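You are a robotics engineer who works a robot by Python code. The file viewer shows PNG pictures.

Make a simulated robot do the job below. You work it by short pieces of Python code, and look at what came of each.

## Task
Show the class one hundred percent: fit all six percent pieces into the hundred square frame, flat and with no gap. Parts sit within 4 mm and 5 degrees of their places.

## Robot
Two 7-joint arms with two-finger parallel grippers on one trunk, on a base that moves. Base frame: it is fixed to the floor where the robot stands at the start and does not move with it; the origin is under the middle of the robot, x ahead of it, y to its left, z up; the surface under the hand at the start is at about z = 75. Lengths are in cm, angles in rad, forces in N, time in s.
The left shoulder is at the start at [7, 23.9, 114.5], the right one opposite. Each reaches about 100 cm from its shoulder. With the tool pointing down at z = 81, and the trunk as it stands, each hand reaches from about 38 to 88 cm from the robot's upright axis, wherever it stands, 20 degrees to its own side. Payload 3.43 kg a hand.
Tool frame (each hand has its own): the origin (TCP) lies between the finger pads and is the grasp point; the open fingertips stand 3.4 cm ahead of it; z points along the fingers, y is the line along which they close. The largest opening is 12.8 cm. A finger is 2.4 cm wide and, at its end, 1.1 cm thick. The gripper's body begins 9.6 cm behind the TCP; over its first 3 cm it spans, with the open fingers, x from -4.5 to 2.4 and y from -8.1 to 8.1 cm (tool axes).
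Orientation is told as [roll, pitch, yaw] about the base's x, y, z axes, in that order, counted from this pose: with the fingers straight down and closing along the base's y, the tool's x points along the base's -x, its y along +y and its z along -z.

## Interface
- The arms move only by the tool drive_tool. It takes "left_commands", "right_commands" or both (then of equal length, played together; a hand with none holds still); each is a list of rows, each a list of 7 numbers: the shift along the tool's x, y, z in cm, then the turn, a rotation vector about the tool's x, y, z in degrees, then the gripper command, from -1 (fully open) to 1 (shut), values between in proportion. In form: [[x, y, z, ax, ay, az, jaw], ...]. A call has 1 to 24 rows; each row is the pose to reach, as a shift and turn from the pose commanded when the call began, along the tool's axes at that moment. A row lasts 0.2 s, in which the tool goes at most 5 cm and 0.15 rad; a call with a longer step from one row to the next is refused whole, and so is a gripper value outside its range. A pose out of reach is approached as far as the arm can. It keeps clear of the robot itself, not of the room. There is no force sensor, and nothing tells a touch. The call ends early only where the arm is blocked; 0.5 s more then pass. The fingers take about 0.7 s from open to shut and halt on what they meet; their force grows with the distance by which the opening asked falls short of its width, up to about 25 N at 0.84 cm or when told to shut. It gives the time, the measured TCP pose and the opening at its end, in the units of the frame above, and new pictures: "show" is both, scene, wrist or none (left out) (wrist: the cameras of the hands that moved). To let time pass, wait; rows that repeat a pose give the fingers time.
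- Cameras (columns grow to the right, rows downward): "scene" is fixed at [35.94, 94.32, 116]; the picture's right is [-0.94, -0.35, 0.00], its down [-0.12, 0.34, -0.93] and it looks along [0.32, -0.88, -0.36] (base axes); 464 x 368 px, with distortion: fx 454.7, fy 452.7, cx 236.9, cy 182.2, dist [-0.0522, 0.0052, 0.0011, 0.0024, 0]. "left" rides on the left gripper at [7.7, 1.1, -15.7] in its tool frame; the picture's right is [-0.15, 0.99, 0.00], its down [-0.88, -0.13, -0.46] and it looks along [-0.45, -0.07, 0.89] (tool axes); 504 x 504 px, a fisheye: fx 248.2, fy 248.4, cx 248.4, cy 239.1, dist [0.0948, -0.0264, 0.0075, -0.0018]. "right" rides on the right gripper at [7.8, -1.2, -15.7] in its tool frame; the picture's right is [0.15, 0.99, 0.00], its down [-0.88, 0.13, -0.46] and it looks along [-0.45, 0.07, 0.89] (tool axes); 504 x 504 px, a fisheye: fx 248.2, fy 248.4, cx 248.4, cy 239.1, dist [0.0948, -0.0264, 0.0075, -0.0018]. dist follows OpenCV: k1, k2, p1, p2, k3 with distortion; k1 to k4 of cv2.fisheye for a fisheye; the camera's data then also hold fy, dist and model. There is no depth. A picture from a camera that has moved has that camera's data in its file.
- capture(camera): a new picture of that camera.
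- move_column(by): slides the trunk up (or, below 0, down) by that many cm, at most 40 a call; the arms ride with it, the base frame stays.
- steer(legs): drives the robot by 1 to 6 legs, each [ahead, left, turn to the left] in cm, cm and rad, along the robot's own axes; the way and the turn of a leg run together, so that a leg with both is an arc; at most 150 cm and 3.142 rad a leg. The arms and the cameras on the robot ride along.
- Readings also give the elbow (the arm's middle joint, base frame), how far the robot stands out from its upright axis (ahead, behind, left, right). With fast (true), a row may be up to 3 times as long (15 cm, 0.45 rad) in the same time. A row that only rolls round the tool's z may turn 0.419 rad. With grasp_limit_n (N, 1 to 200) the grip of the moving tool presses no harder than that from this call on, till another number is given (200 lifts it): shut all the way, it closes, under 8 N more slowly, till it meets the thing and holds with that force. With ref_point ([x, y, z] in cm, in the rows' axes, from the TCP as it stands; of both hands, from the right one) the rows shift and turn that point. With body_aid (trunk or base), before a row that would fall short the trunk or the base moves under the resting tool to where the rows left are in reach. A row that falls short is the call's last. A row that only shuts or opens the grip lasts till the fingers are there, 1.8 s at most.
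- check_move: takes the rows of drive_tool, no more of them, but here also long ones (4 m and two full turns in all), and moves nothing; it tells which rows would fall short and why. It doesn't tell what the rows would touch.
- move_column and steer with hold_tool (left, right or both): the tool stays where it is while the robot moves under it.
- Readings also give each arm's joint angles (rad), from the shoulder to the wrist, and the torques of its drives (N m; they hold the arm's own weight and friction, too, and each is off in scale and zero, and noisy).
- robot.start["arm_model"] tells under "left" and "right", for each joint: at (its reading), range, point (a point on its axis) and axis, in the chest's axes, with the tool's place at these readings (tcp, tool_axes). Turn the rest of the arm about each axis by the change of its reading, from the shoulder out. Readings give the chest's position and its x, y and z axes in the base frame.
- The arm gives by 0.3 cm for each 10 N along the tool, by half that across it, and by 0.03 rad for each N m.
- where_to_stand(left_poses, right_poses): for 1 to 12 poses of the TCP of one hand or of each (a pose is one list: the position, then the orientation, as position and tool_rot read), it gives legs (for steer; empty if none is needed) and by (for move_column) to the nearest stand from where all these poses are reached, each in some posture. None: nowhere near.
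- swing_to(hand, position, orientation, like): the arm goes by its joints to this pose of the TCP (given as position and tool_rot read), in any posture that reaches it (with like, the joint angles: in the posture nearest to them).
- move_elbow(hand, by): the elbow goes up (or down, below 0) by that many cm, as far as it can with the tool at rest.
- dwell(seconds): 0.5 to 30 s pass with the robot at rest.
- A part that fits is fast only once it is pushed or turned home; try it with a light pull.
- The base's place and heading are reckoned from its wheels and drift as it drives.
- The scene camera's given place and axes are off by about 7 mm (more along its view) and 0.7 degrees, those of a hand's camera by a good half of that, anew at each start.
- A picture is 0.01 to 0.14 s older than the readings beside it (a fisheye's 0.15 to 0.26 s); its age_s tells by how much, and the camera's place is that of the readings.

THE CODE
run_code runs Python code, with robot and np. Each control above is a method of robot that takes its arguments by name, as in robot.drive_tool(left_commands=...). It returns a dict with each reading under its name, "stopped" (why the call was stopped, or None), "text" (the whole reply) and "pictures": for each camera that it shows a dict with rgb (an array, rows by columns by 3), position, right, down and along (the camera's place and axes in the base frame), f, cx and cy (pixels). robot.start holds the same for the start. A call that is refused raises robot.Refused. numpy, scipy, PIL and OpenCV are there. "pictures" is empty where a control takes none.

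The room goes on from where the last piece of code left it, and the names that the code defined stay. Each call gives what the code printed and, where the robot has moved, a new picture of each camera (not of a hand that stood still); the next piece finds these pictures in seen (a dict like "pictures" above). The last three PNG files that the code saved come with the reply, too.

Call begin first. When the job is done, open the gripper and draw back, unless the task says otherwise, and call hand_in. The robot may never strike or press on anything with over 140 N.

Request:
begin()

```text
The code runs in /workdir/runs/start0.
time_s: 0.0
left_position: [58.69, 42.08, 104.73]
left_tool_rot: [-0.001, 0.0, 0.0]
left_width: 12.81
left_joint angles: [1.492, 1.005, -1.065, 1.691, 1.578, -2.011, 0.677]
left_joint torques: [19.63, 2.83, 9.52, -0.71, -0.2, -0.1, -0.12]
left_elbow: [32.3, 58.53, 114.09]
right_position: [50.28, -13.71, 103.85]
right_tool_rot: [-0.003, 0.002, 0.0]
right_width: 12.78
right_joint angles: [1.58, 0.586, -1.192, 2.051, -1.384, 1.906, -1.646]
right_joint torques: [24.06, 0.55, 8.22, 0.66, 0.22, 0.1, -0.03]
right_elbow: [44.53, -45.33, 116.23]
trunk travel left (down, up): [-62.5, 31.5]
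robot x, y, heading: [-0.34, 0.01, 0.001]
stands out: [64.5, 29.9, 67.0, 52.9]
chest position: [0.46, 0.19, 114.44]
chest axes: [[1.0, 0.0, -0.0041], [0.0, 1.0, -0.0009], [0.0041, 0.0009, 1.0]]
at 0 s; pictures: scene, right, left
```

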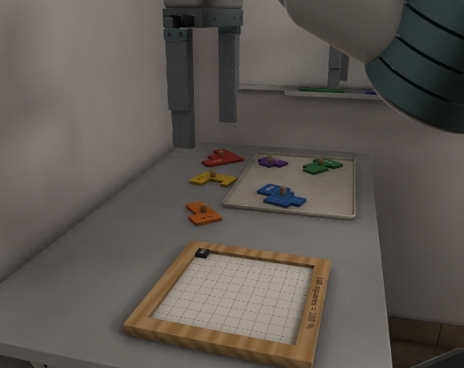

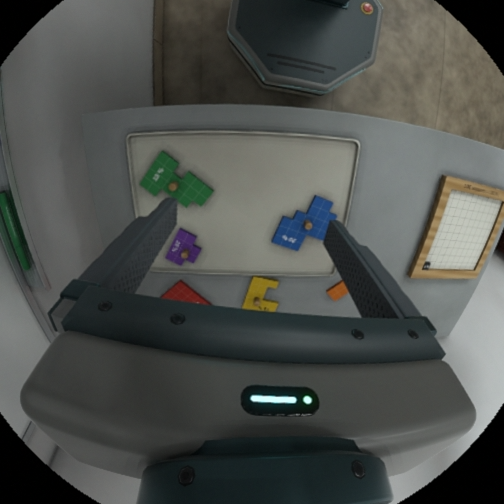

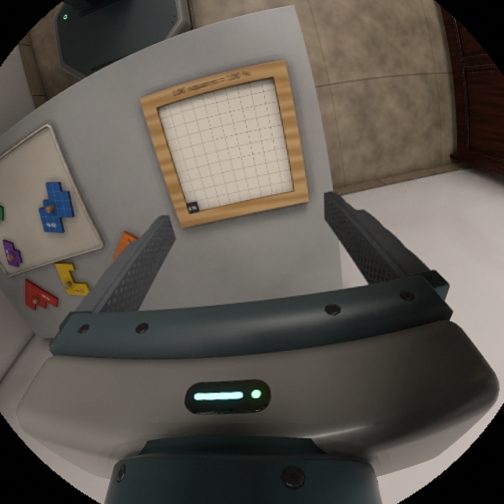

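```python
import cv2, numpy as np
from PIL import Image
print(robot.start.keys())
P=robot.start['pictures']
for k,v in P.items():
    print(k,{a:(b if a!='rgb' else b.shape) for a,b in v.items()})
    Image.fromarray(v['rgb']).resize((v['rgb'].shape[1]*3,v['rgb'].shape[0]*3),Image.LANCZOS).save(f'{k}_0.png')
print(robot.start['arm_model'])
print(robot.start['text'])
```

```text
dict_keys(['stopped', 'text', 'time_s', 'left_position', 'left_tool_rot', 'left_width', 'left_joint angles', 'left_joint torques', 'left_elbow', 'right_position', 'right_tool_rot', 'right_width', 'right_joint angles', 'right_joint torques', 'right_elbow', 'trunk travel left (down, up)', 'robot x, y, heading', 'stands out', 'chest position', 'chest axes', 'pictures', 'arm_model'])
scene {'position': array([ 35.94,  94.32, 116.  ]), 'right': array([-0.9383, -0.3459,  0.    ]), 'down': array([-0.1247,  0.3382, -0.9328]), 'along': array([ 0.3226, -0.8752, -0.3605]), 'f': 454.7, 'cx': 236.9, 'cy': 182.2, 'fy': 452.7, 'dist': array([-0.0522,  0.0052,  0.0011,  0.0024,  0.    ]), 'model': 'radial', 'age_s': 0.086, 'rgb': (368, 464, 3)}
right {'position': array([ 42.63, -14.87, 119.44]), 'right': array([-0.1456,  0.9893, -0.001 ]), 'down': array([0.8806, 0.1301, 0.4556]), 'along': array([ 0.4509,  0.0655, -0.8902]), 'f': 248.2, 'cx': 248.4, 'cy': 239.1, 'fy': 248.4, 'dist': array([ 0.0948, -0.0264,  0.0075, -0.0018]), 'model': 'fisheye', 'age_s': 0.207, 'rgb': (504, 504, 3)}
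left {'position': array([ 51.04,  43.23, 120.28]), 'right': array([ 0.1462,  0.9892, -0.    ]), 'down': array([ 0.8811, -0.1302,  0.4548]), 'along': array([ 0.4499, -0.0665, -0.8906]), 'f': 248.2, 'cx': 248.4, 'cy': 239.1, 'fy': 248.4, 'dist': array([ 0.0948, -0.0264,  0.0075, -0.0018]), 'model': 'fisheye', 'age_s': 0.246, 'rgb': (504, 504, 3)}
{'left': {'at': [1.49261, 1.00444, -1.06395, 1.69175, 1.5783, -2.01114, 0.67754], 'range': [[-1.15192, 2.96706], [-0.40143, 2.56563], [-2.56563, 2.56563], [0.03491, 2.51327], [-2.86234, 2.86234], [-2.00713, 2.00713], [-3.00197, 3.00197]], 'point': [[6.53, 16.23, 0.08], [6.53, 23.84, 0.08], [13.41, 34.69, -0.42], [31.97, 58.46, -0.18], [41.56, 54.9, 4.5], [57.62, 41.9, 14.35], [57.66, 41.91, 8.85]], 'axis': [[0.0, -1.0, -0.0009], [0.074, -0.0009, 0.9973], [-0.535, -0.8439, 0.039], [0.3437, -0.2596, -0.9025], [-0.7016, 0.5678, -0.4305], [-0.6267, -0.7792, -0.0063], [-0.0076, -0.002, 1.0]], 'slides': [False, False, False, False, False, False, False], 'tcp': [57.8, 41.95, -9.25], 'tool_axes': [[-1.0, -0.0001, -0.0076], [-0.0001, 1.0, 0.002], [0.0076, 0.002, -1.0]]}, 'right': {'at': [1.58005, 0.5873, -1.19276, 2.05059, -1.38317, 1.90503, -1.64497], 'range': [[-1.15192, 2.96706], [-0.40143, 2.56563], [-2.56563, 2.56563], [0.03491, 2.51327], [-2.86234, 2.86234], [-2.00713, 2.00713], [-3.00197, 3.00197]], 'point': [[6.53, -16.43, 0.05], [6.53, -24.05, 0.04], [17.23, -31.17, 0.18], [43.86, -45.26, 1.72], [47.77, -35.55, 5.87], [49.33, -14.0, 13.4], [49.37, -13.99, 7.9]], 'axis': [[0.0, -1.0, -0.0009], [0.0133, 0.0009, -0.9999], [0.8324, -0.5541, 0.0106], [-0.2168, -0.3081, 0.9263], [0.0682, 0.9418, 0.3292], [-0.9972, 0.0748, -0.0072], [0.0073, 0.0007, -1.0]], 'slides': [False, False, False, False, False, False, False], 'tcp': [49.5, -13.98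, -10.2], 'tool_axes': [[-1.0, 0.0006, -0.0073], [0.0006, 1.0, 0.0007], [0.0073, 0.0007, -1.0]]}}
time_s: 0.0
left_position: [58.69, 42.08, 104.73]
left_tool_rot: [-0.001, 0.0, 0.0]
left_width: 12.81
left_joint angles: [1.492, 1.005, -1.065, 1.691, 1.578, -2.011, 0.677]
left_joint torques: [19.63, 2.83, 9.52, -0.71, -0.2, -0.1, -0.12]
left_elbow: [32.3, 58.53, 114.09]
right_position: [50.28, -13.71, 103.85]
right_tool_rot: [-0.003, 0.002, 0.0]
right_width: 12.78
right_joint angles: [1.58, 0.586, -1.192, 2.051, -1.384, 1.906, -1.646]
right_joint torques: [24.06, 0.55, 8.22, 0.66, 0.22, 0.1, -0.03]
right_elbow: [44.53, -45.33, 116.23]
trunk travel left (down, up): [-62.5, 31.5]
robot x, y, heading: [-0.34, 0.01, 0.001]
stands out: [64.5, 29.9, 67.0, 52.9]
chest position: [0.46, 0.19, 114.44]
chest axes: [[1.0, 0.0, -0.0041], [0.0, 1.0, -0.0009], [0.0041, 0.0009, 1.0]]
at 0 s; pictures: scene_0.png, right_0.png, left_0.png
```

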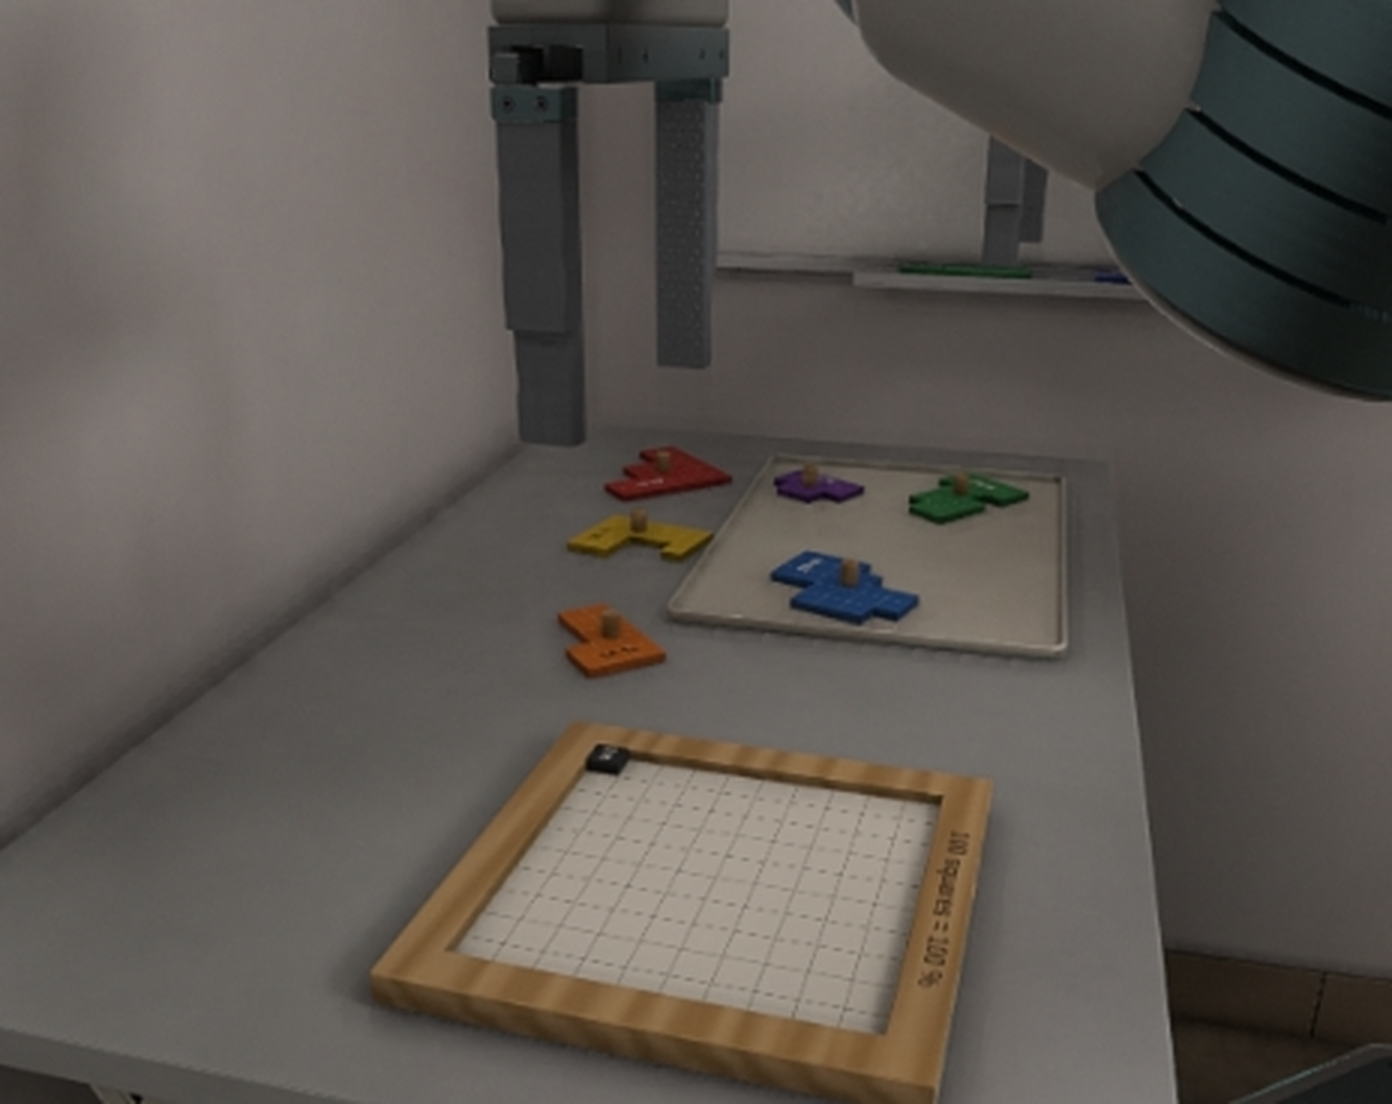

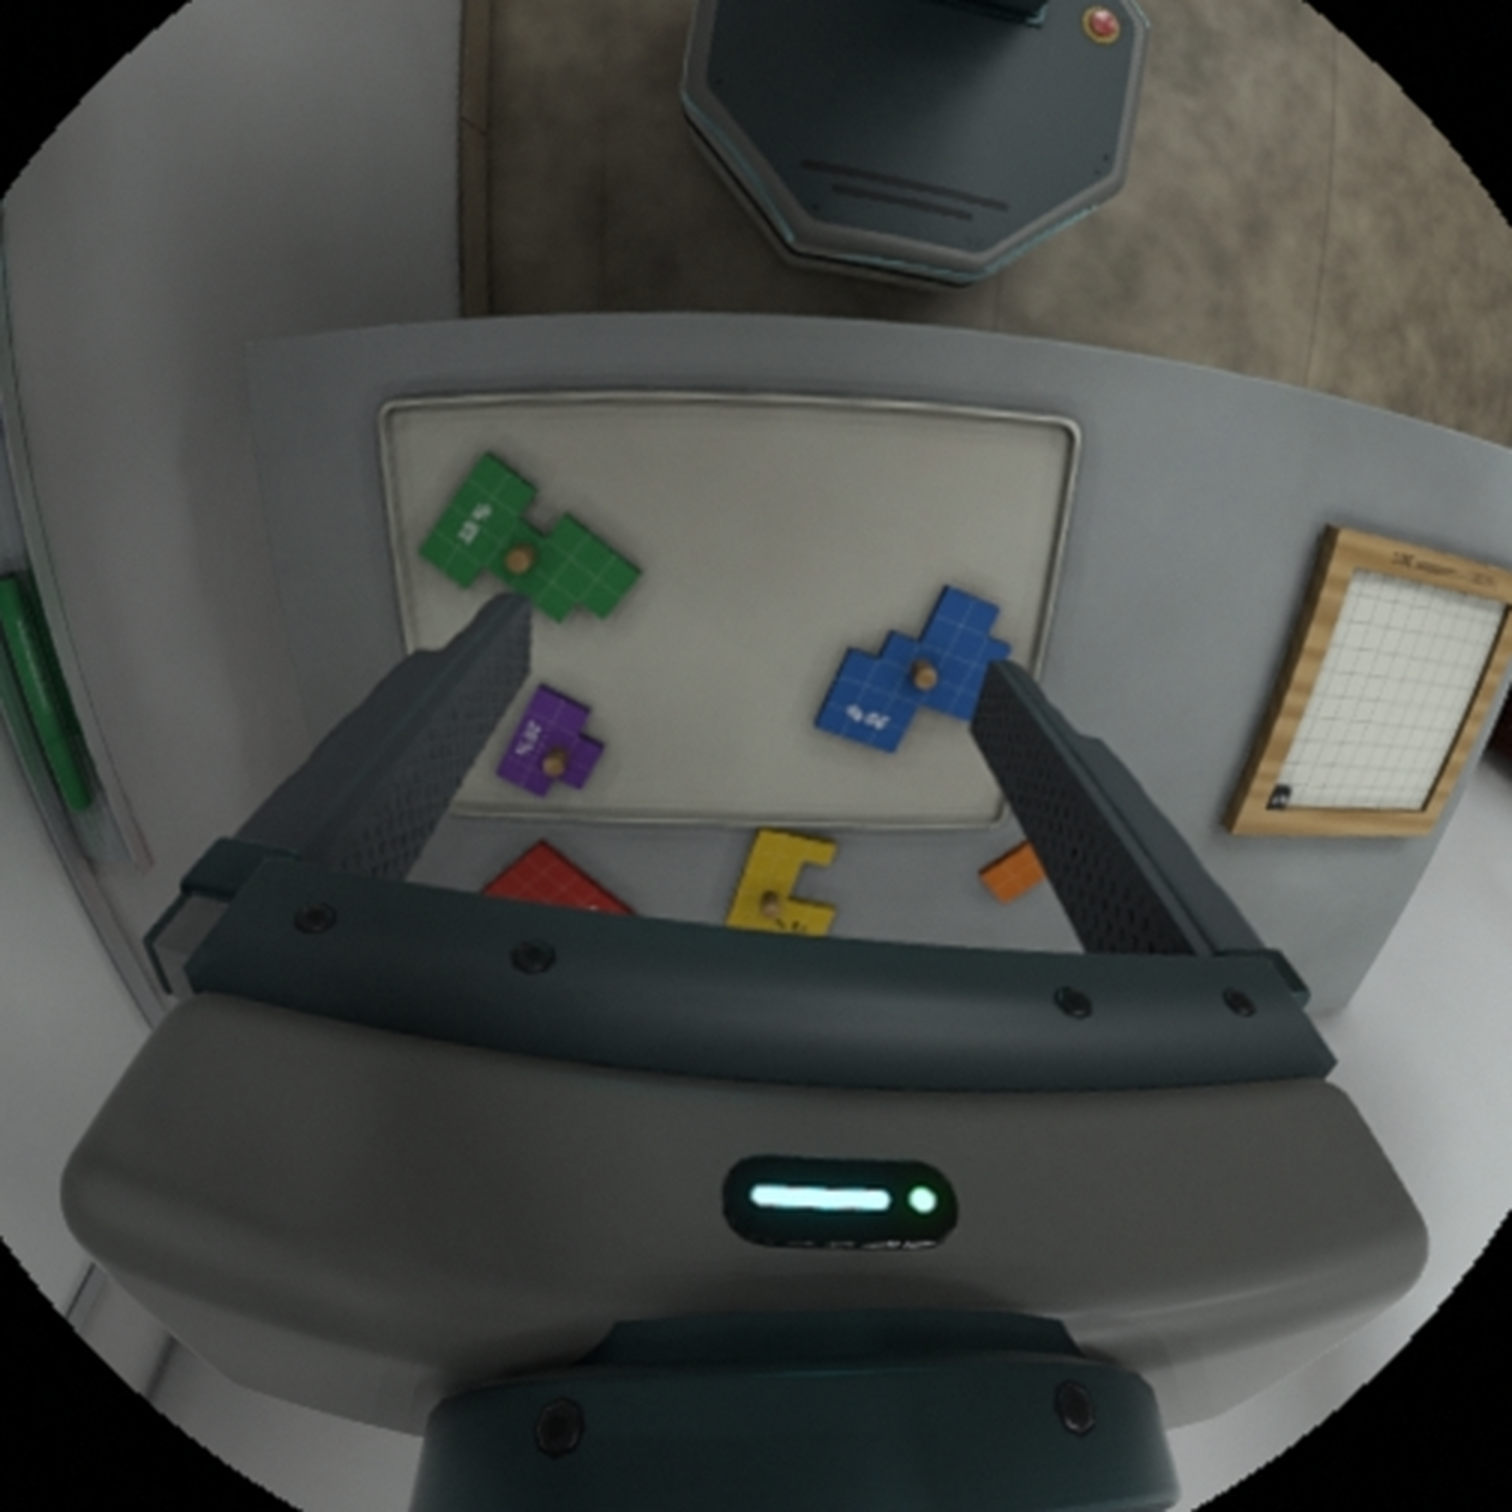

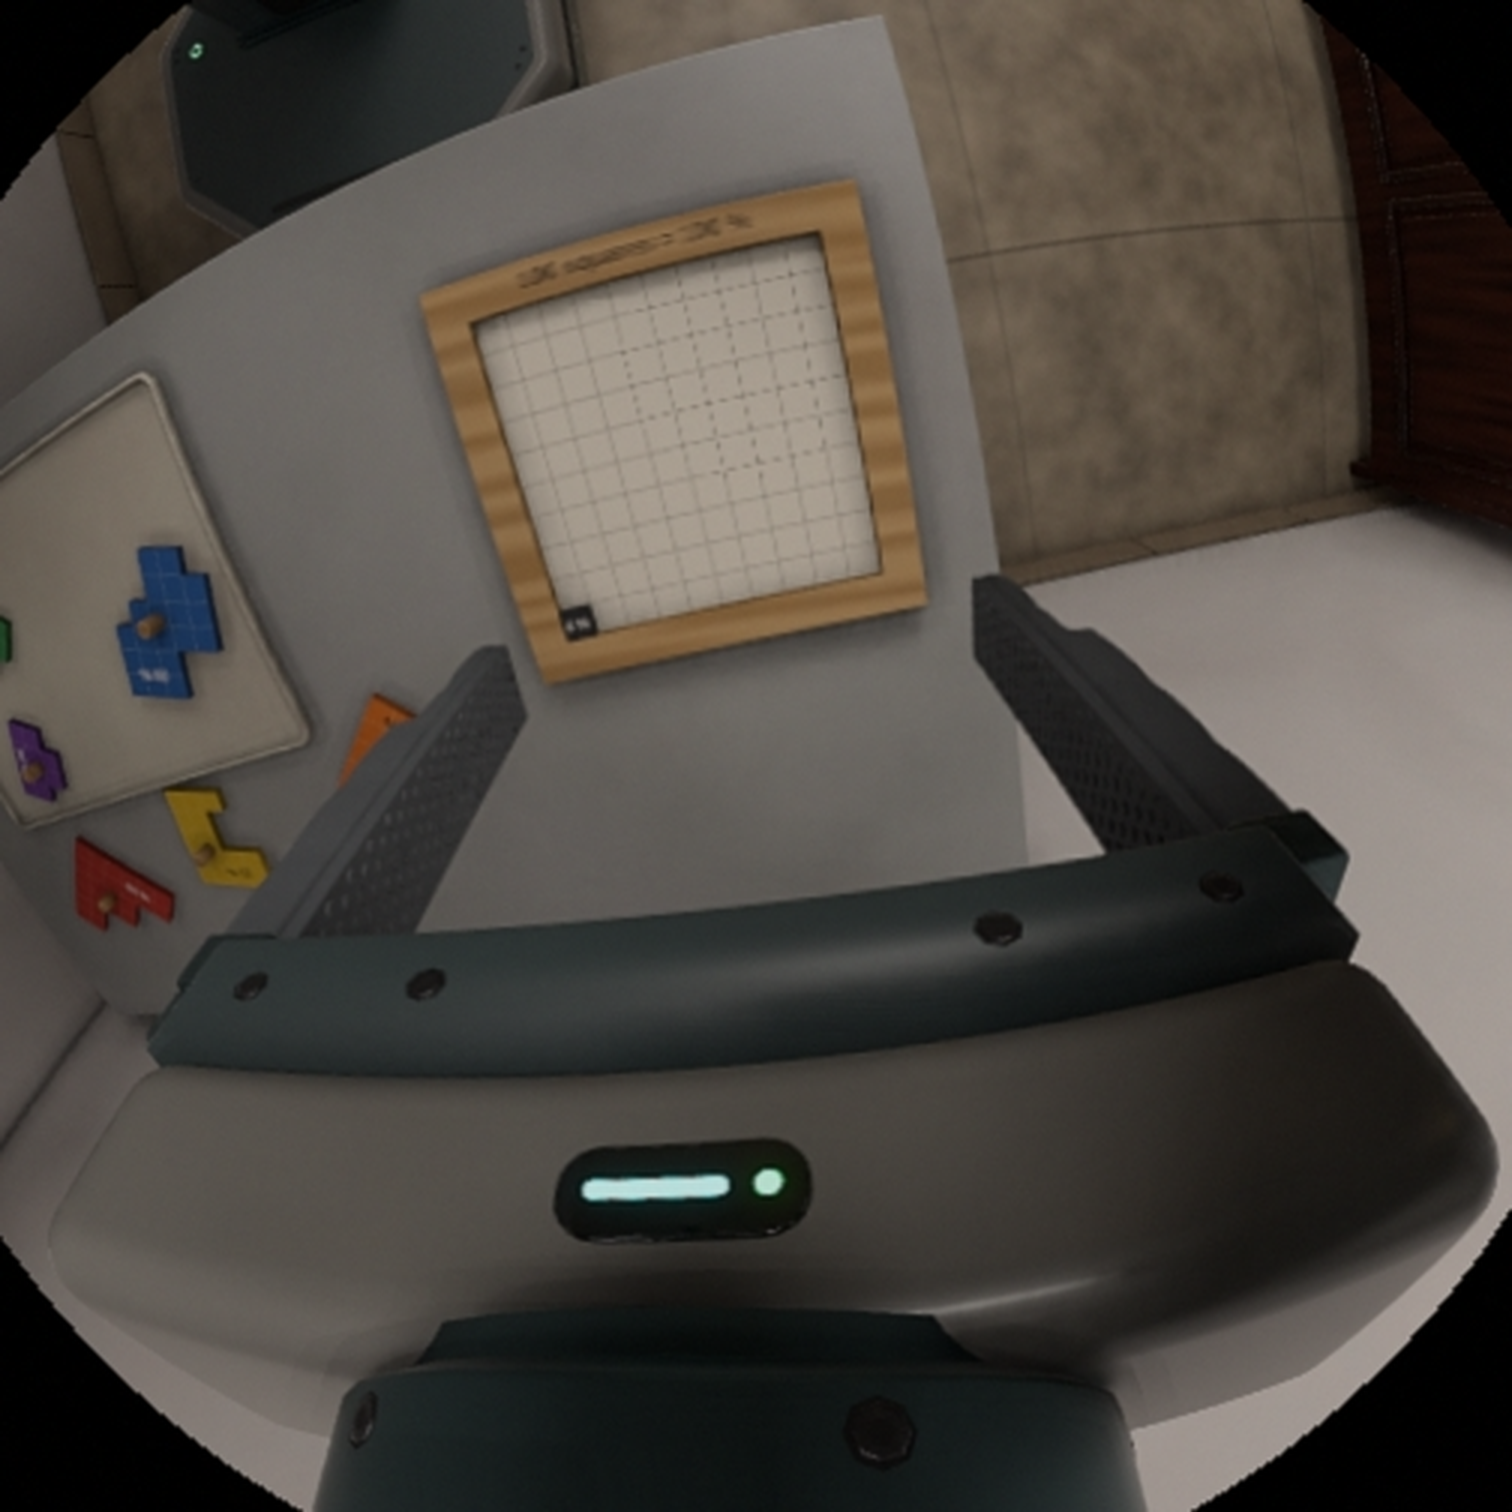

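```python
from scipy.spatial.transform import Rotation as Rot
from PIL import ImageDraw
def camR(c): return np.array([c['right'],c['down'],c['along']])
def proj(c,X):
    X=np.asarray(X,float); sh=X.shape[:-1]
    p=(X.reshape(-1,3)-c['position'])@camR(c).T
    d=c['dist']
    if c['model']=='fisheye':
        r=np.hypot(p[:,0],p[:,1]); th=np.arctan2(r,p[:,2])
        td=th*(1+d[0]*th**2+d[1]*th**4+d[2]*th**6+d[3]*th**8)
        s=td/np.maximum(r,1e-9); x=p[:,0]*s; y=p[:,1]*s
    else:
        a=p[:,0]/p[:,2]; b=p[:,1]/p[:,2]; r2=a*a+b*b
        k=1+d[0]*r2+d[1]*r2**2+d[4]*r2**3
        x=a*k+2*d[2]*a*b+d[3]*(r2+2*a*a); y=b*k+d[2]*(r2+2*b*b)+2*d[3]*a*b
    return np.stack([c['f']*x+c['cx'],c['fy']*y+c['cy']],-1).reshape(*sh,2)
def ray(c,uv):
    uv=np.asarray(uv,float).reshape(-1,2)
    x=(uv[:,0]-c['cx'])/c['f']; y=(uv[:,1]-c['cy'])/c['fy']; d=c['dist']
    if c['model']=='fisheye':
        td=np.hypot(x,y); th=td.copy()
        for _ in range(15):
            f=th*(1+d[0]*th**2+d[1]*th**4+d[2]*th**6+d[3]*th**8)-td
            th-=f/(1+3*d[0]*th**2+5*d[1]*th**4+7*d[2]*th**6+9*d[3]*th**8)
        s=np.sin(th)/np.maximum(td,1e-9); v=np.stack([x*s,y*s,np.cos(th)],-1)
    else:
        q=cv2.undistortPoints(np.stack([x,y],-1)[:,None],np.eye(3),np.array(d))[:,0]
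        v=np.c_[q,np.ones(len(q))]; v/=np.linalg.norm(v,axis=1)[:,None]
    return v@camR(c)
def hit(c,uv,z):
    v=ray(c,uv); t=(z-c['position'][2])/v[:,2]
    return c['position']+v*t[:,None]
def ortho(c,x0,x1,y0,y1,z,s=20,interp=cv2.INTER_CUBIC):
    # picture: up = +x, left = +y
    xs=x1-(np.arange(int(round((x1-x0)*s)))+.5)/s; ys=y1-(np.arange(int(round((y1-y0)*s)))+.5)/s
    X,Y=np.meshgrid(xs,ys,indexing='ij')
    uv=proj(c,np.stack([X,Y,np.full_like(X,z)],-1)).astype(np.float32)
    return cv2.remap(c['rgb'],uv[...,0],uv[...,1],interp)
def show_ortho(c,x0,x1,y0,y1,z,name,s=20,step=5,gain=1.3):
    im=np.clip(ortho(c,x0,x1,y0,y1,z,s)*gain,0,255).astype(np.uint8)
    I=Image.fromarray(im); D=ImageDraw.Draw(I)
    for x in np.arange(np.ceil(x0/step)*step,x1,step):
        D.text((2,(x1-x)*s-5),f'{x:g}',fill=(255,255,0))
        for y in np.arange(np.ceil(y0/step)*step,y1,step):
            u,v=(y1-y)*s,(x1-x)*s; D.line([u-3,v,u+3,v],fill=(0,255,255)); D.line([u,v-3,u,v+3],fill=(0,255,255))
    for y in np.arange(np.ceil(y0/step)*step,y1,step): D.text(((y1-y)*s-5,2),f'{y:g}',fill=(255,255,0))
    if name: I.save(name)
    return I
show_ortho(P['right'],25,85,-50,60,75.5,'o_r.png',s=13)
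show_ortho(P['left'],25,85,-50,60,75.5,'o_l.png',s=13)
show_ortho(P['scene'],25,85,-50,60,75.5,'o_s.png',s=13)
```

```text
at 0 s; pictures: o_r.png, o_l.png, o_s.png
```

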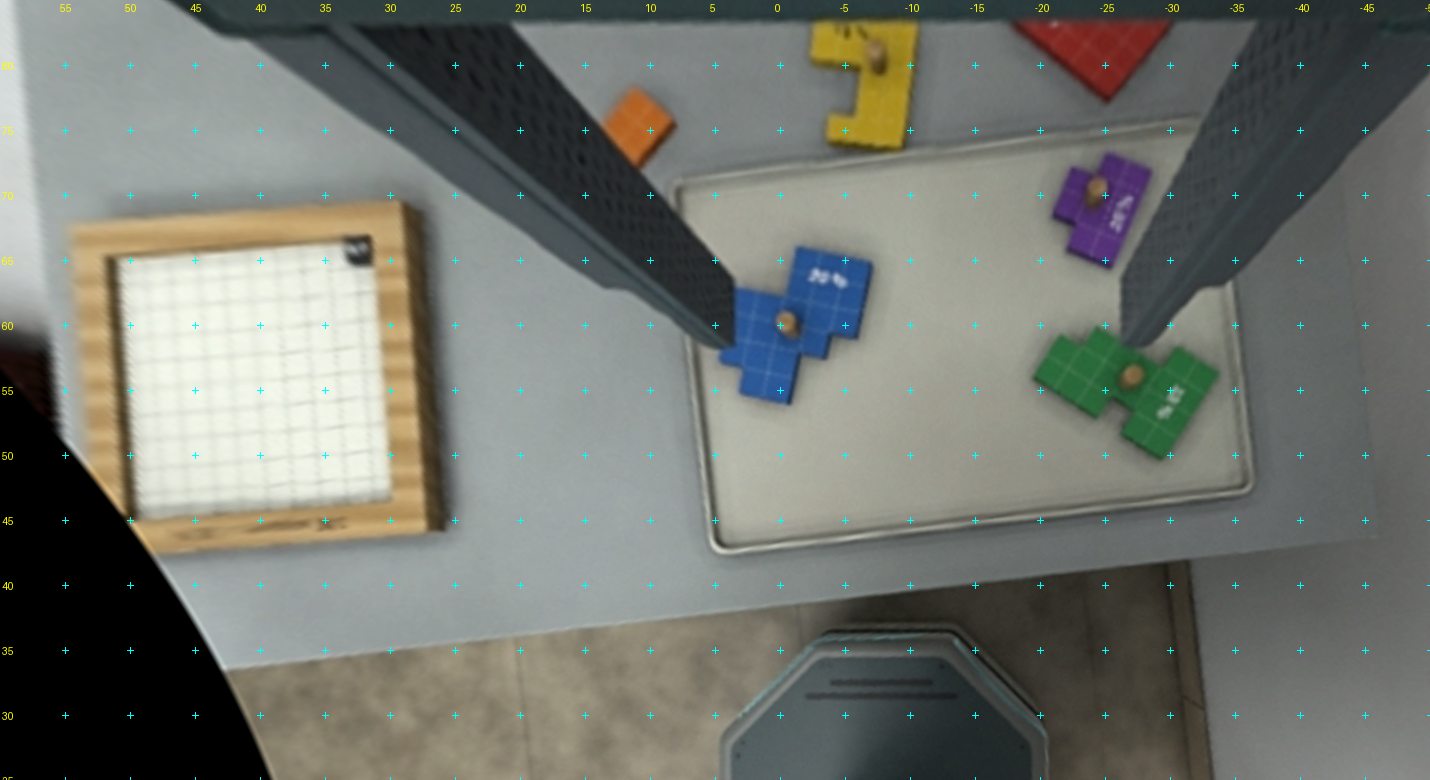

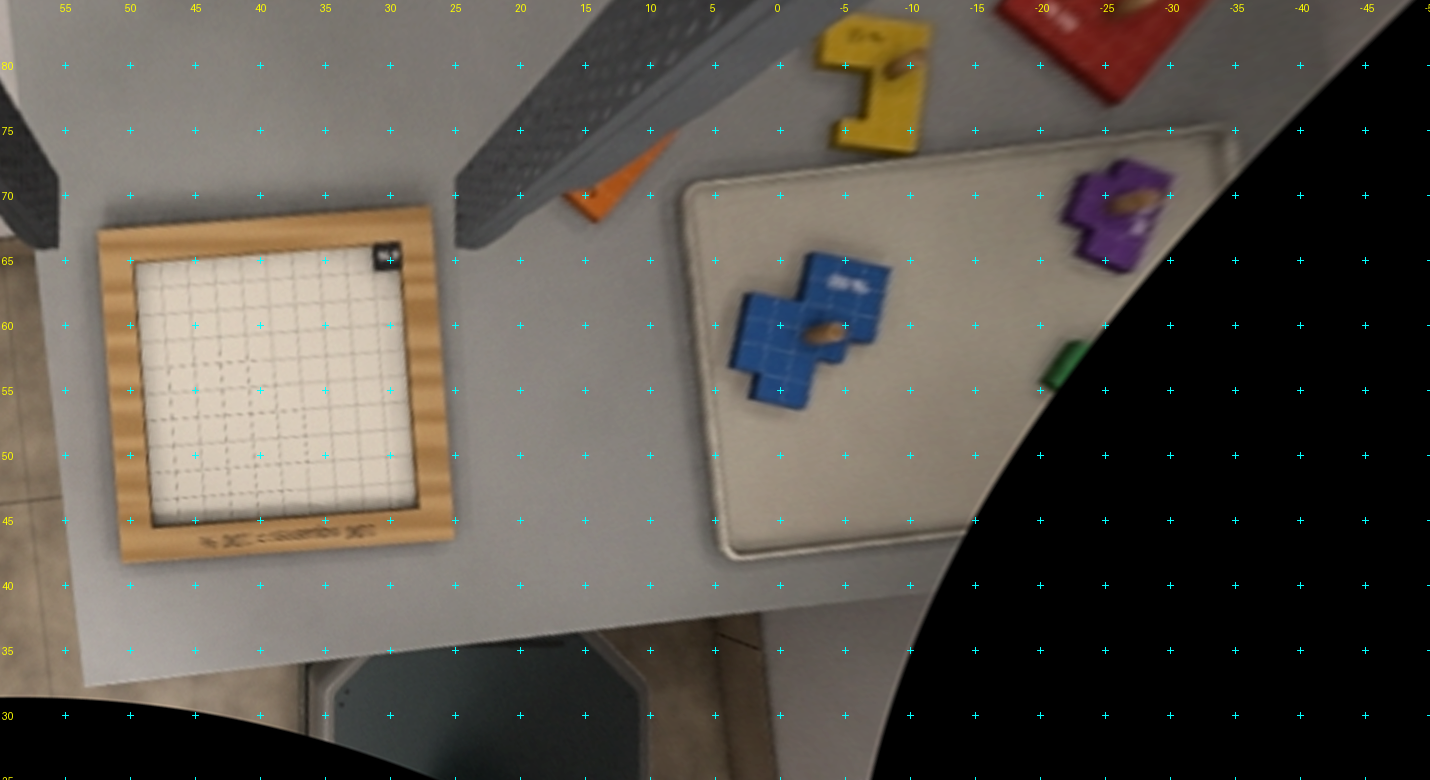

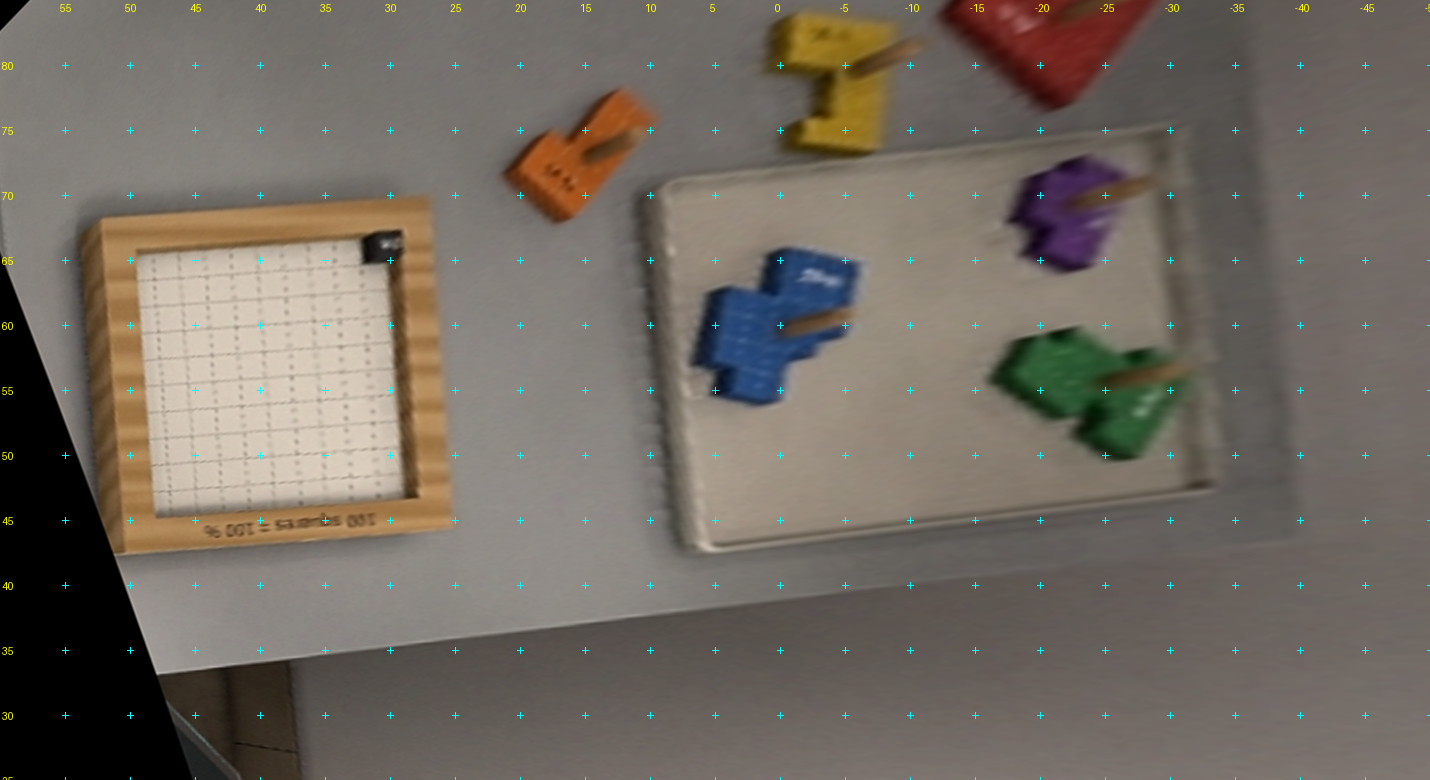

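```python
z=80
poses=[[84,-25,z,0,0,0],[56,-27,z,0,0,0],[70,-24,z,0,0,0],[80,-7,z,0,0,0],[73,15,z,0,0,0],[62,46,z,0,0,0.6],[48,46,z,0,0,0.6],[48,31,z,0,0,0.6],[84,-25,z+12,0,0,0]]
r=robot.where_to_stand(right_poses=poses); print(r['text'])
r=robot.where_to_stand(left_poses=poses); print(r['text'])
show_ortho(P['right'],-40,110,-80,80,0,'o_r.png',s=6,step=10)
show_ortho(P['left'],-40,110,-20,160,0,'o_l.png',s=6,step=10)
```

```text
legs: [[0.0, 0.0, 1.047]]
by: 0.0
legs: [[7.5, -7.5, 0.0], [0.0, 0.0, -1.047]]
by: 0.0
at 0 s; pictures: scene, o_r.png, o_l.png
```

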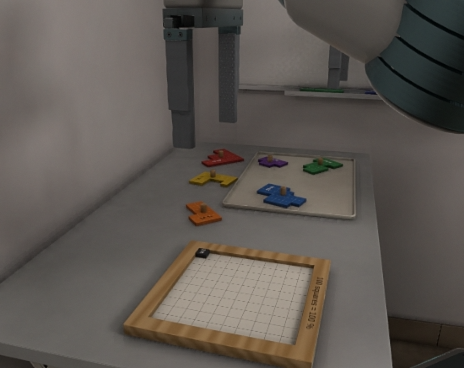

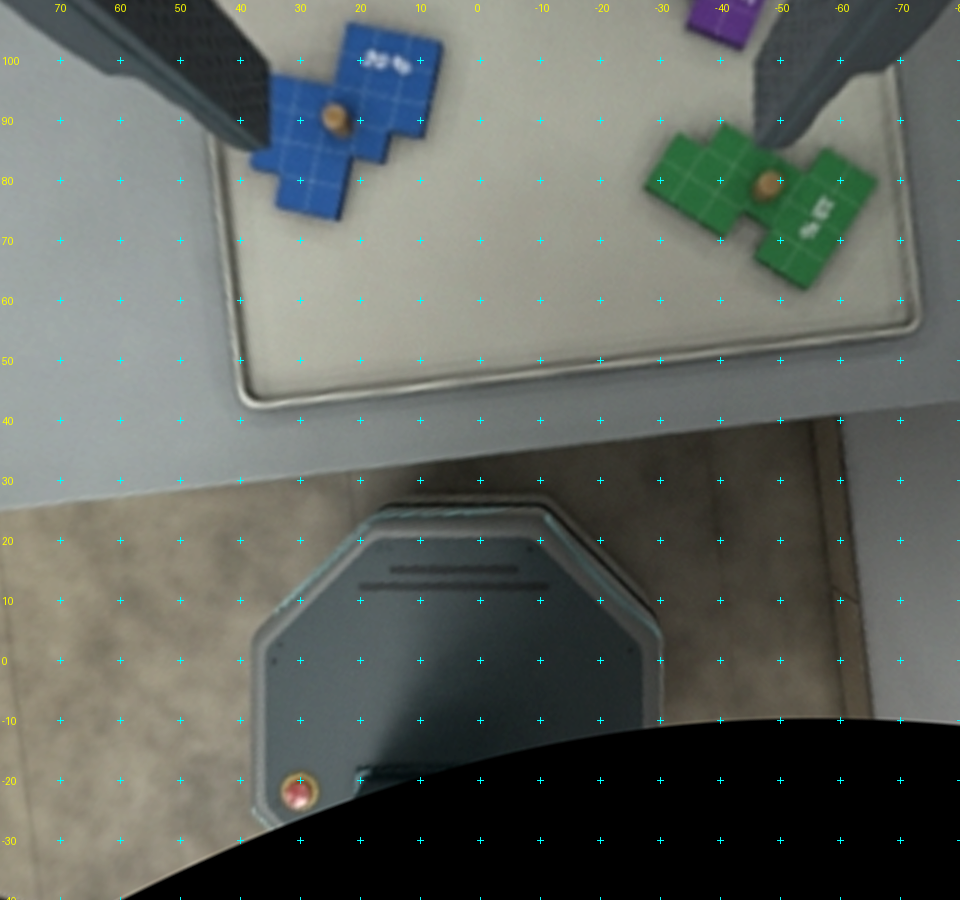

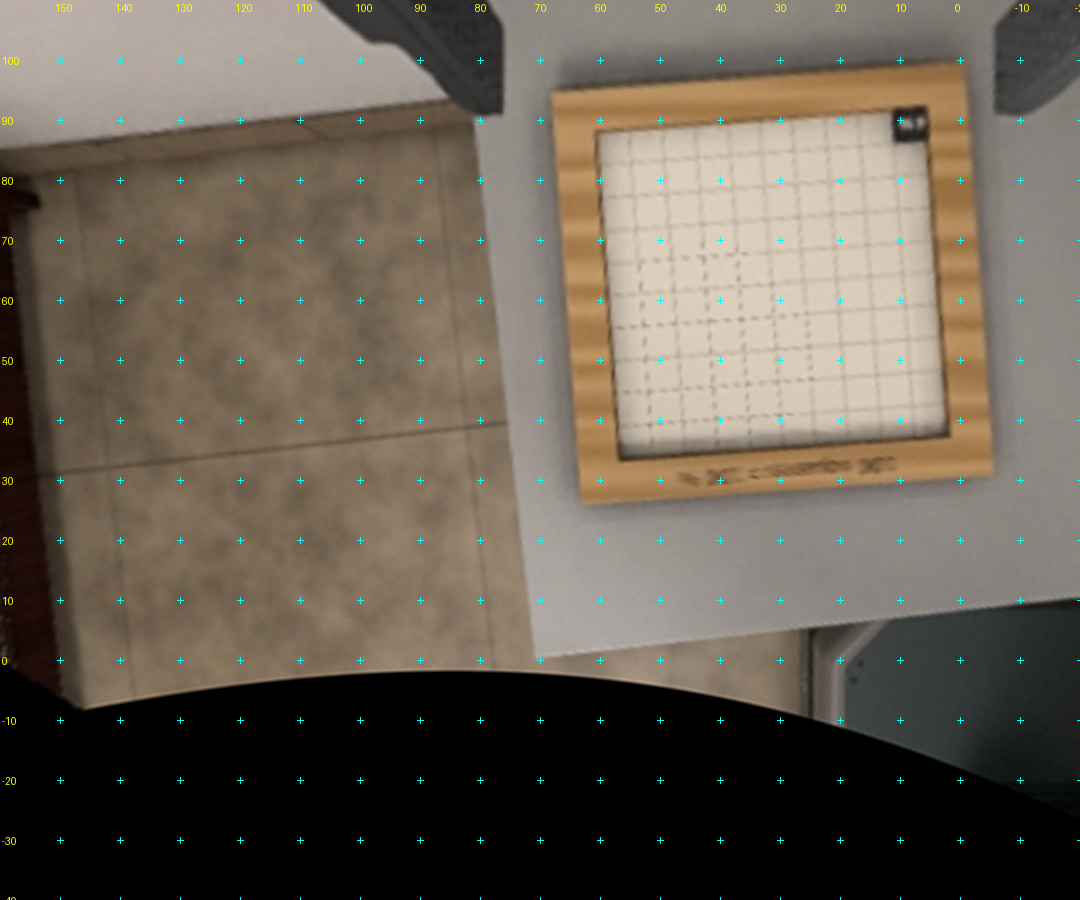

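```python
R0=np.diag([-1.,1,-1])
def Rof(rpy): return Rot.from_euler('xyz',rpy).as_matrix()@R0
ST={}
def upd(r):
    for k,v in r.items():
        if k not in('pictures',): ST[k]=v
    if r.get('stopped'): print('STOPPED:',r['stopped'])
    return r
upd(robot.start)
r=upd(robot.steer(legs=[[4,24,0]]))
print(r['text'])
```

```text
time_s: 2.3
left_position: [63.06, 66.22, 104.52]
left_tool_rot: [-0.003, 0.002, -0.004]
left_width: 12.81
left_joint angles: [1.492, 1.005, -1.065, 1.691, 1.58, -2.011, 0.677]
left_joint torques: [19.35, 3.15, 9.79, -0.4, -0.02, -0.13, -0.06]
left_elbow: [37.19, 82.58, 114.1]
right_position: [54.38, 10.2, 103.8]
right_tool_rot: [-0.004, 0.001, -0.003]
right_width: 12.78
right_joint angles: [1.581, 0.586, -1.194, 2.049, -1.382, 1.906, -1.646]
right_joint torques: [24.55, 0.53, 8.54, 0.87, 0.08, 0.27, -0.05]
right_elbow: [48.63, -21.03, 116.17]
trunk travel left (down, up): [-62.5, 31.5]
robot x, y, heading: [4.28, 23.86, -0.008]
stands out: [64.5, 29.9, 67.1, 52.8]
chest position: [4.7, 24.24, 114.47]
chest axes: [[1.0, -0.0045, -0.0043], [0.0045, 1.0, -0.0017], [0.0043, 0.0017, 1.0]]
at 2 s; pictures: scene, right, left
```

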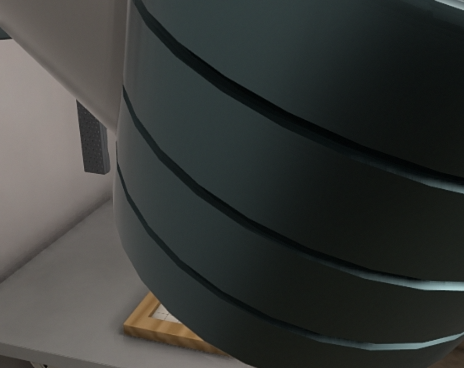

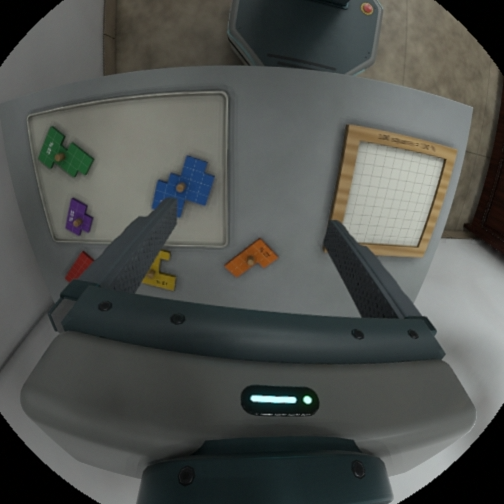

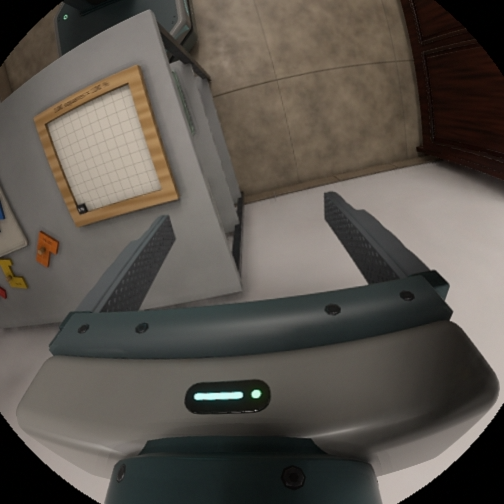

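```python
r=upd(robot.move_elbow(hand='left',by=22)); print(r['text'])
def jaw_of(w): return float(np.clip(1-2*w/12.8,-1,1))
JAW={'left':-1.0,'right':-1.0}
def pose(h): return np.array(ST[h+'_position'],float),Rof(ST[h+'_tool_rot'])
def rows_to(h,p,R,jaw=None,step=4.0,ang=0.12,start=None,nmin=1):
    p0,Rc=pose(h) if start is None else start
    d=Rc.T@(np.array(p,float)-p0); rv=Rot.from_matrix(Rc.T@R).as_rotvec()
    n=max(nmin,int(np.ceil(max(np.linalg.norm(d)/step,np.linalg.norm(rv)/ang))))
    j=JAW[h] if jaw is None else jaw
    return [list(map(float,d*k/n))+list(map(float,np.degrees(rv)*k/n))+[j] for k in range(1,n+1)]
def chk(h,p,rpy):
    r=robot.check_move(**{h+'_commands':rows_to(h,p,Rof(rpy),step=10,ang=0.3)}); return r
for p,y in [([84,-25,80],0),([84,-25,92],0),([56,-27,80],0),([62,46,80],0),([48,46,80],0),([48,46,80],1),([62,46,80],1),([62,46,80],-1)]:
    print(p,y,chk('right',p,[0,0,y])['text'])
```

```text
time_s: 5.2
left_position: [62.99, 65.93, 104.57]
left_tool_rot: [-0.003, 0.002, -0.004]
left_width: 12.81
left_joint angles: [2.463, 0.85, -2.56, 1.689, 2.098, -1.3, 0.485]
left_joint torques: [18.46, -10.58, 8.9, -5.43, -0.19, -0.05, -0.08]
left_elbow: [32.33, 78.82, 135.78]
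right_position: [54.53, 10.03, 103.99]
right_tool_rot: [-0.002, 0.001, -0.003]
right_width: 12.78
right_joint angles: [1.583, 0.588, -1.197, 2.049, -1.381, 1.904, -1.646]
right_joint torques: [24.4, 0.21, 8.85, 0.14, 0.21, 0.28, 0.04]
right_elbow: [48.0, -21.21, 116.14]
trunk travel left (down, up): [-62.5, 31.5]
robot x, y, heading: [4.28, 23.84, -0.008]
stands out: [63.9, 29.9, 63.8, 52.9]
chest position: [4.56, 24.17, 114.45]
chest axes: [[1.0, -0.0048, -0.004], [0.0048, 1.0, -0.0009], [0.004, 0.0008, 1.0]]
[84, -25, 80] 0 right hand would fall short: row 6 (row 6: joint 7 at its end (1 is at the shoulder); short by 5.0 cm and 0.0 rad; the last pose is in reach with the trunk moved by -10.0 cm; with body_aid the robot looks for a place from which the rows are in reach)
[84, -25, 92] 0 right hand would fall short: row 5 (row 5: joint 7 at its end (1 is at the shoulder); short by 4.3 cm and 0.0 rad; another posture of the arm reaches the last pose; with body_aid the robot looks for a place from which the rows are in reach)
[56, -27, 80] 0 every row is in reach
[62, 46, 80] 0 every row is in reach
[48, 46, 80] 0 every row is in reach
[48, 46, 80] 1 every row is in reach
[62, 46, 80] 1 every row is in reach
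[62, 46, 80] -1 every row is in reach
at 5 s; pictures: scene
```

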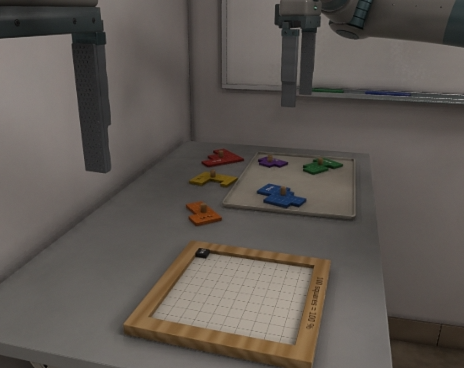

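```python
def goto(h,p,rpy,jaw=None,step=4.0,ang=0.12,check=True,hold=0,**kw):
    R=Rof(rpy) if np.ndim(rpy)==1 else rpy
    if jaw is not None: JAW[h]=jaw
    rows=rows_to(h,p,R,step=step,ang=ang)
    if len(rows)>24-hold:
        # go in two parts
        p0,Rc=pose(h); rv=Rot.from_matrix(Rc.T@R).as_rotvec()
        r=goto(h,(p0+np.array(p))/2,Rc@Rot.from_rotvec(rv/2).as_matrix(),step=step,ang=ang,check=check,**kw)
        if r is None or r['stopped']: return r
        return goto(h,p,R,step=step,ang=ang,check=check,hold=hold,**kw)
    if check:
        c=robot.check_move(**{h+'_commands':rows})
        if 'every row is in reach' not in c['text']:
            print('NOT MOVED:',c['text']); return None
    rows=rows+[rows[-1]]*hold
    return upd(robot.drive_tool(**{h+'_commands':rows},**kw))
SH=[]
def snap(h='right',tag='',wait=0.5):
    if wait: upd(robot.dwell(seconds=wait))
    r=robot.capture(camera=h); upd(r)
    c=dict(r['pictures'][h]); c['tag']=tag; c['cam']=h
    if h!='scene':
        c['tp'],c['tR']=pose(h); c['w']=ST[h+'_width']; c['q']=np.array(ST[h+'_joint angles'])
    SH.append(c); return c
def st(h='right'): print(h,ST[h+'_position'],ST[h+'_tool_rot'],'w',ST[h+'_width'],'q',ST[h+'_joint angles'],'elb',ST[h+'_elbow'],'chest',ST['chest position'])
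goto('right',[64,-1,86],[0,0,0]); c1=snap(tag='blue'); st()
print({k:v for k,v in c1.items() if k!='rgb'})
show_ortho(c1,50,70,-11,9,75.8,'a.png',s=45,step=2)
goto('right',[77,15,86],[0,0,0]); c2=snap(tag='orange'); st()
show_ortho(c2,63,83,4,24,75.8,'b.png',s=45,step=2)
```

```text
right [63.77, -1.02, 86.18] [-0.002, 0.001, -0.003] w 12.78 q [1.433, 0.787, -1.501, 1.824, -1.674, 1.567, -2.108] elb [43.52, -28.13, 110.51] chest [4.54, 24.03, 114.7]
{'position': array([ 55.99,  -2.11, 101.99]), 'right': array([-0.1411,  0.99  , -0.0015]), 'down': array([0.8821, 0.1264, 0.4537]), 'along': array([ 0.4494,  0.0627, -0.8912]), 'f': 248.2, 'cx': 248.4, 'cy': 239.1, 'fy': 248.4, 'dist': array([ 0.0948, -0.0264,  0.0075, -0.0018]), 'model': 'fisheye', 'age_s': 0.217, 'tag': 'blue', 'cam': 'right', 'tp': array([63.77, -1.02, 86.18]), 'tR': array([[-0.999995  ,  0.00299799, -0.00100599],
       [ 0.00299999,  0.99999351, -0.00199699],
       [ 0.001     , -0.002     , -0.9999975 ]]), 'w': 12.78, 'q': array([ 1.433,  0.787, -1.501,  1.824, -1.674,  1.567, -2.108])}
right [77.05, 15.12, 85.99] [-0.001, 0.003, 0.002] w 12.78 q [1.48, 0.286, -1.524, 1.182, -1.662, 1.557, -2.255] elb [52.85, -9.33, 110.84] chest [4.66, 24.23, 114.25]
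at 10 s; pictures: scene, right, a.png, b.png
```

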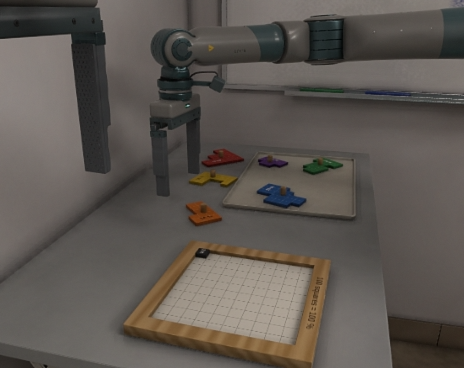

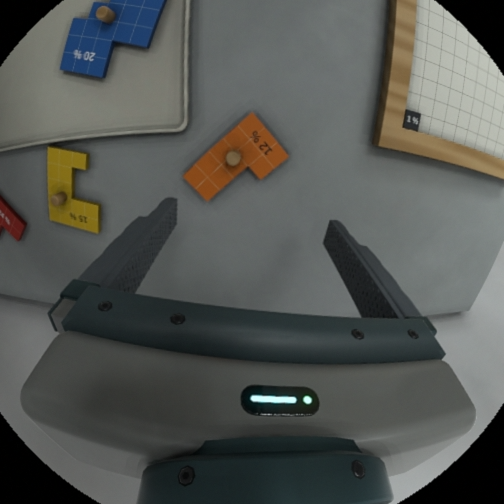

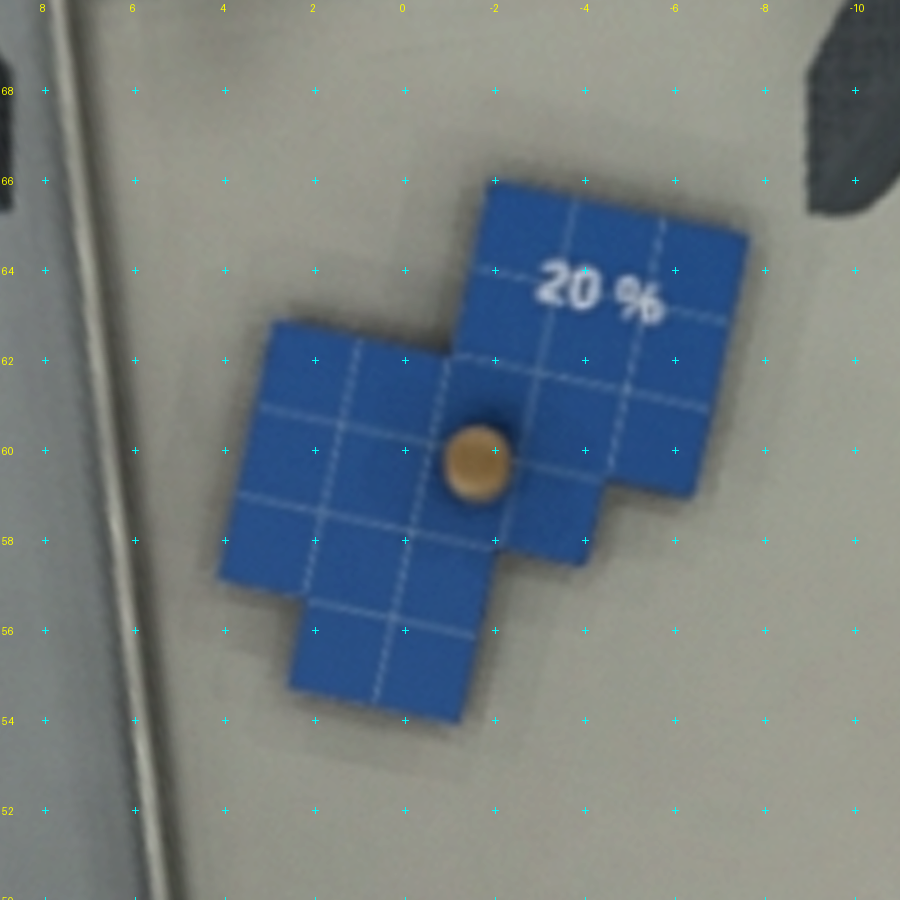

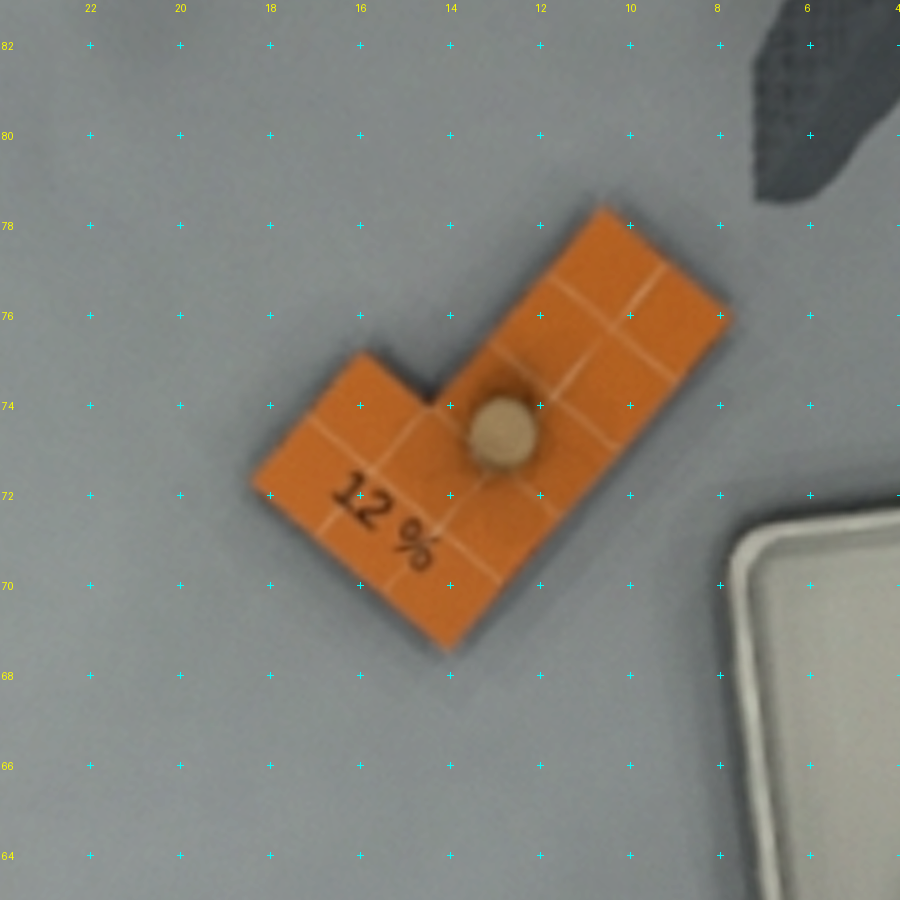

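```python
goto('right',[81,-7,86],[0,0,0]); c3=snap(tag='yellow'); st()
show_ortho(c3,69,89,-17,3,75.6,'a.png',s=45,step=2)
goto('right',[72,-24,86],[0,0,-0.4]); c4=snap(tag='purple'); st()
show_ortho(c4,59,79,-35,-15,75.8,'b.png',s=45,step=2)
goto('right',[59,-27,86],[0,0,-0.4]); c5=snap(tag='green'); st()
show_ortho(c5,45,65,-37,-17,75.8,'c.png',s=45,step=2)
```

```text
right [80.88, -7.22, 86.05] [0.006, -0.004, -0.004] w 12.78 q [1.48, 0.555, -1.508, 1.042, -1.644, 1.534, -2.658] elb [48.92, -19.89, 111.27] chest [4.6, 24.06, 114.2]
right [71.96, -24.0, 85.43] [-0.004, -0.003, -0.4] w 12.78 q [1.442, 0.932, -1.487, 1.292, -1.644, 1.527, -2.389] elb [39.02, -32.86, 111.01] chest [4.66, 24.08, 114.22]
right [59.03, -27.12, 86.13] [0.002, 0.003, -0.399] w 12.78 q [1.405, 1.246, -1.484, 1.728, -1.634, 1.508, -2.265] elb [27.36, -39.73, 112.34] chest [4.57, 23.99, 114.61]
at 17 s; pictures: scene, right, a.png, b.png, c.png
```

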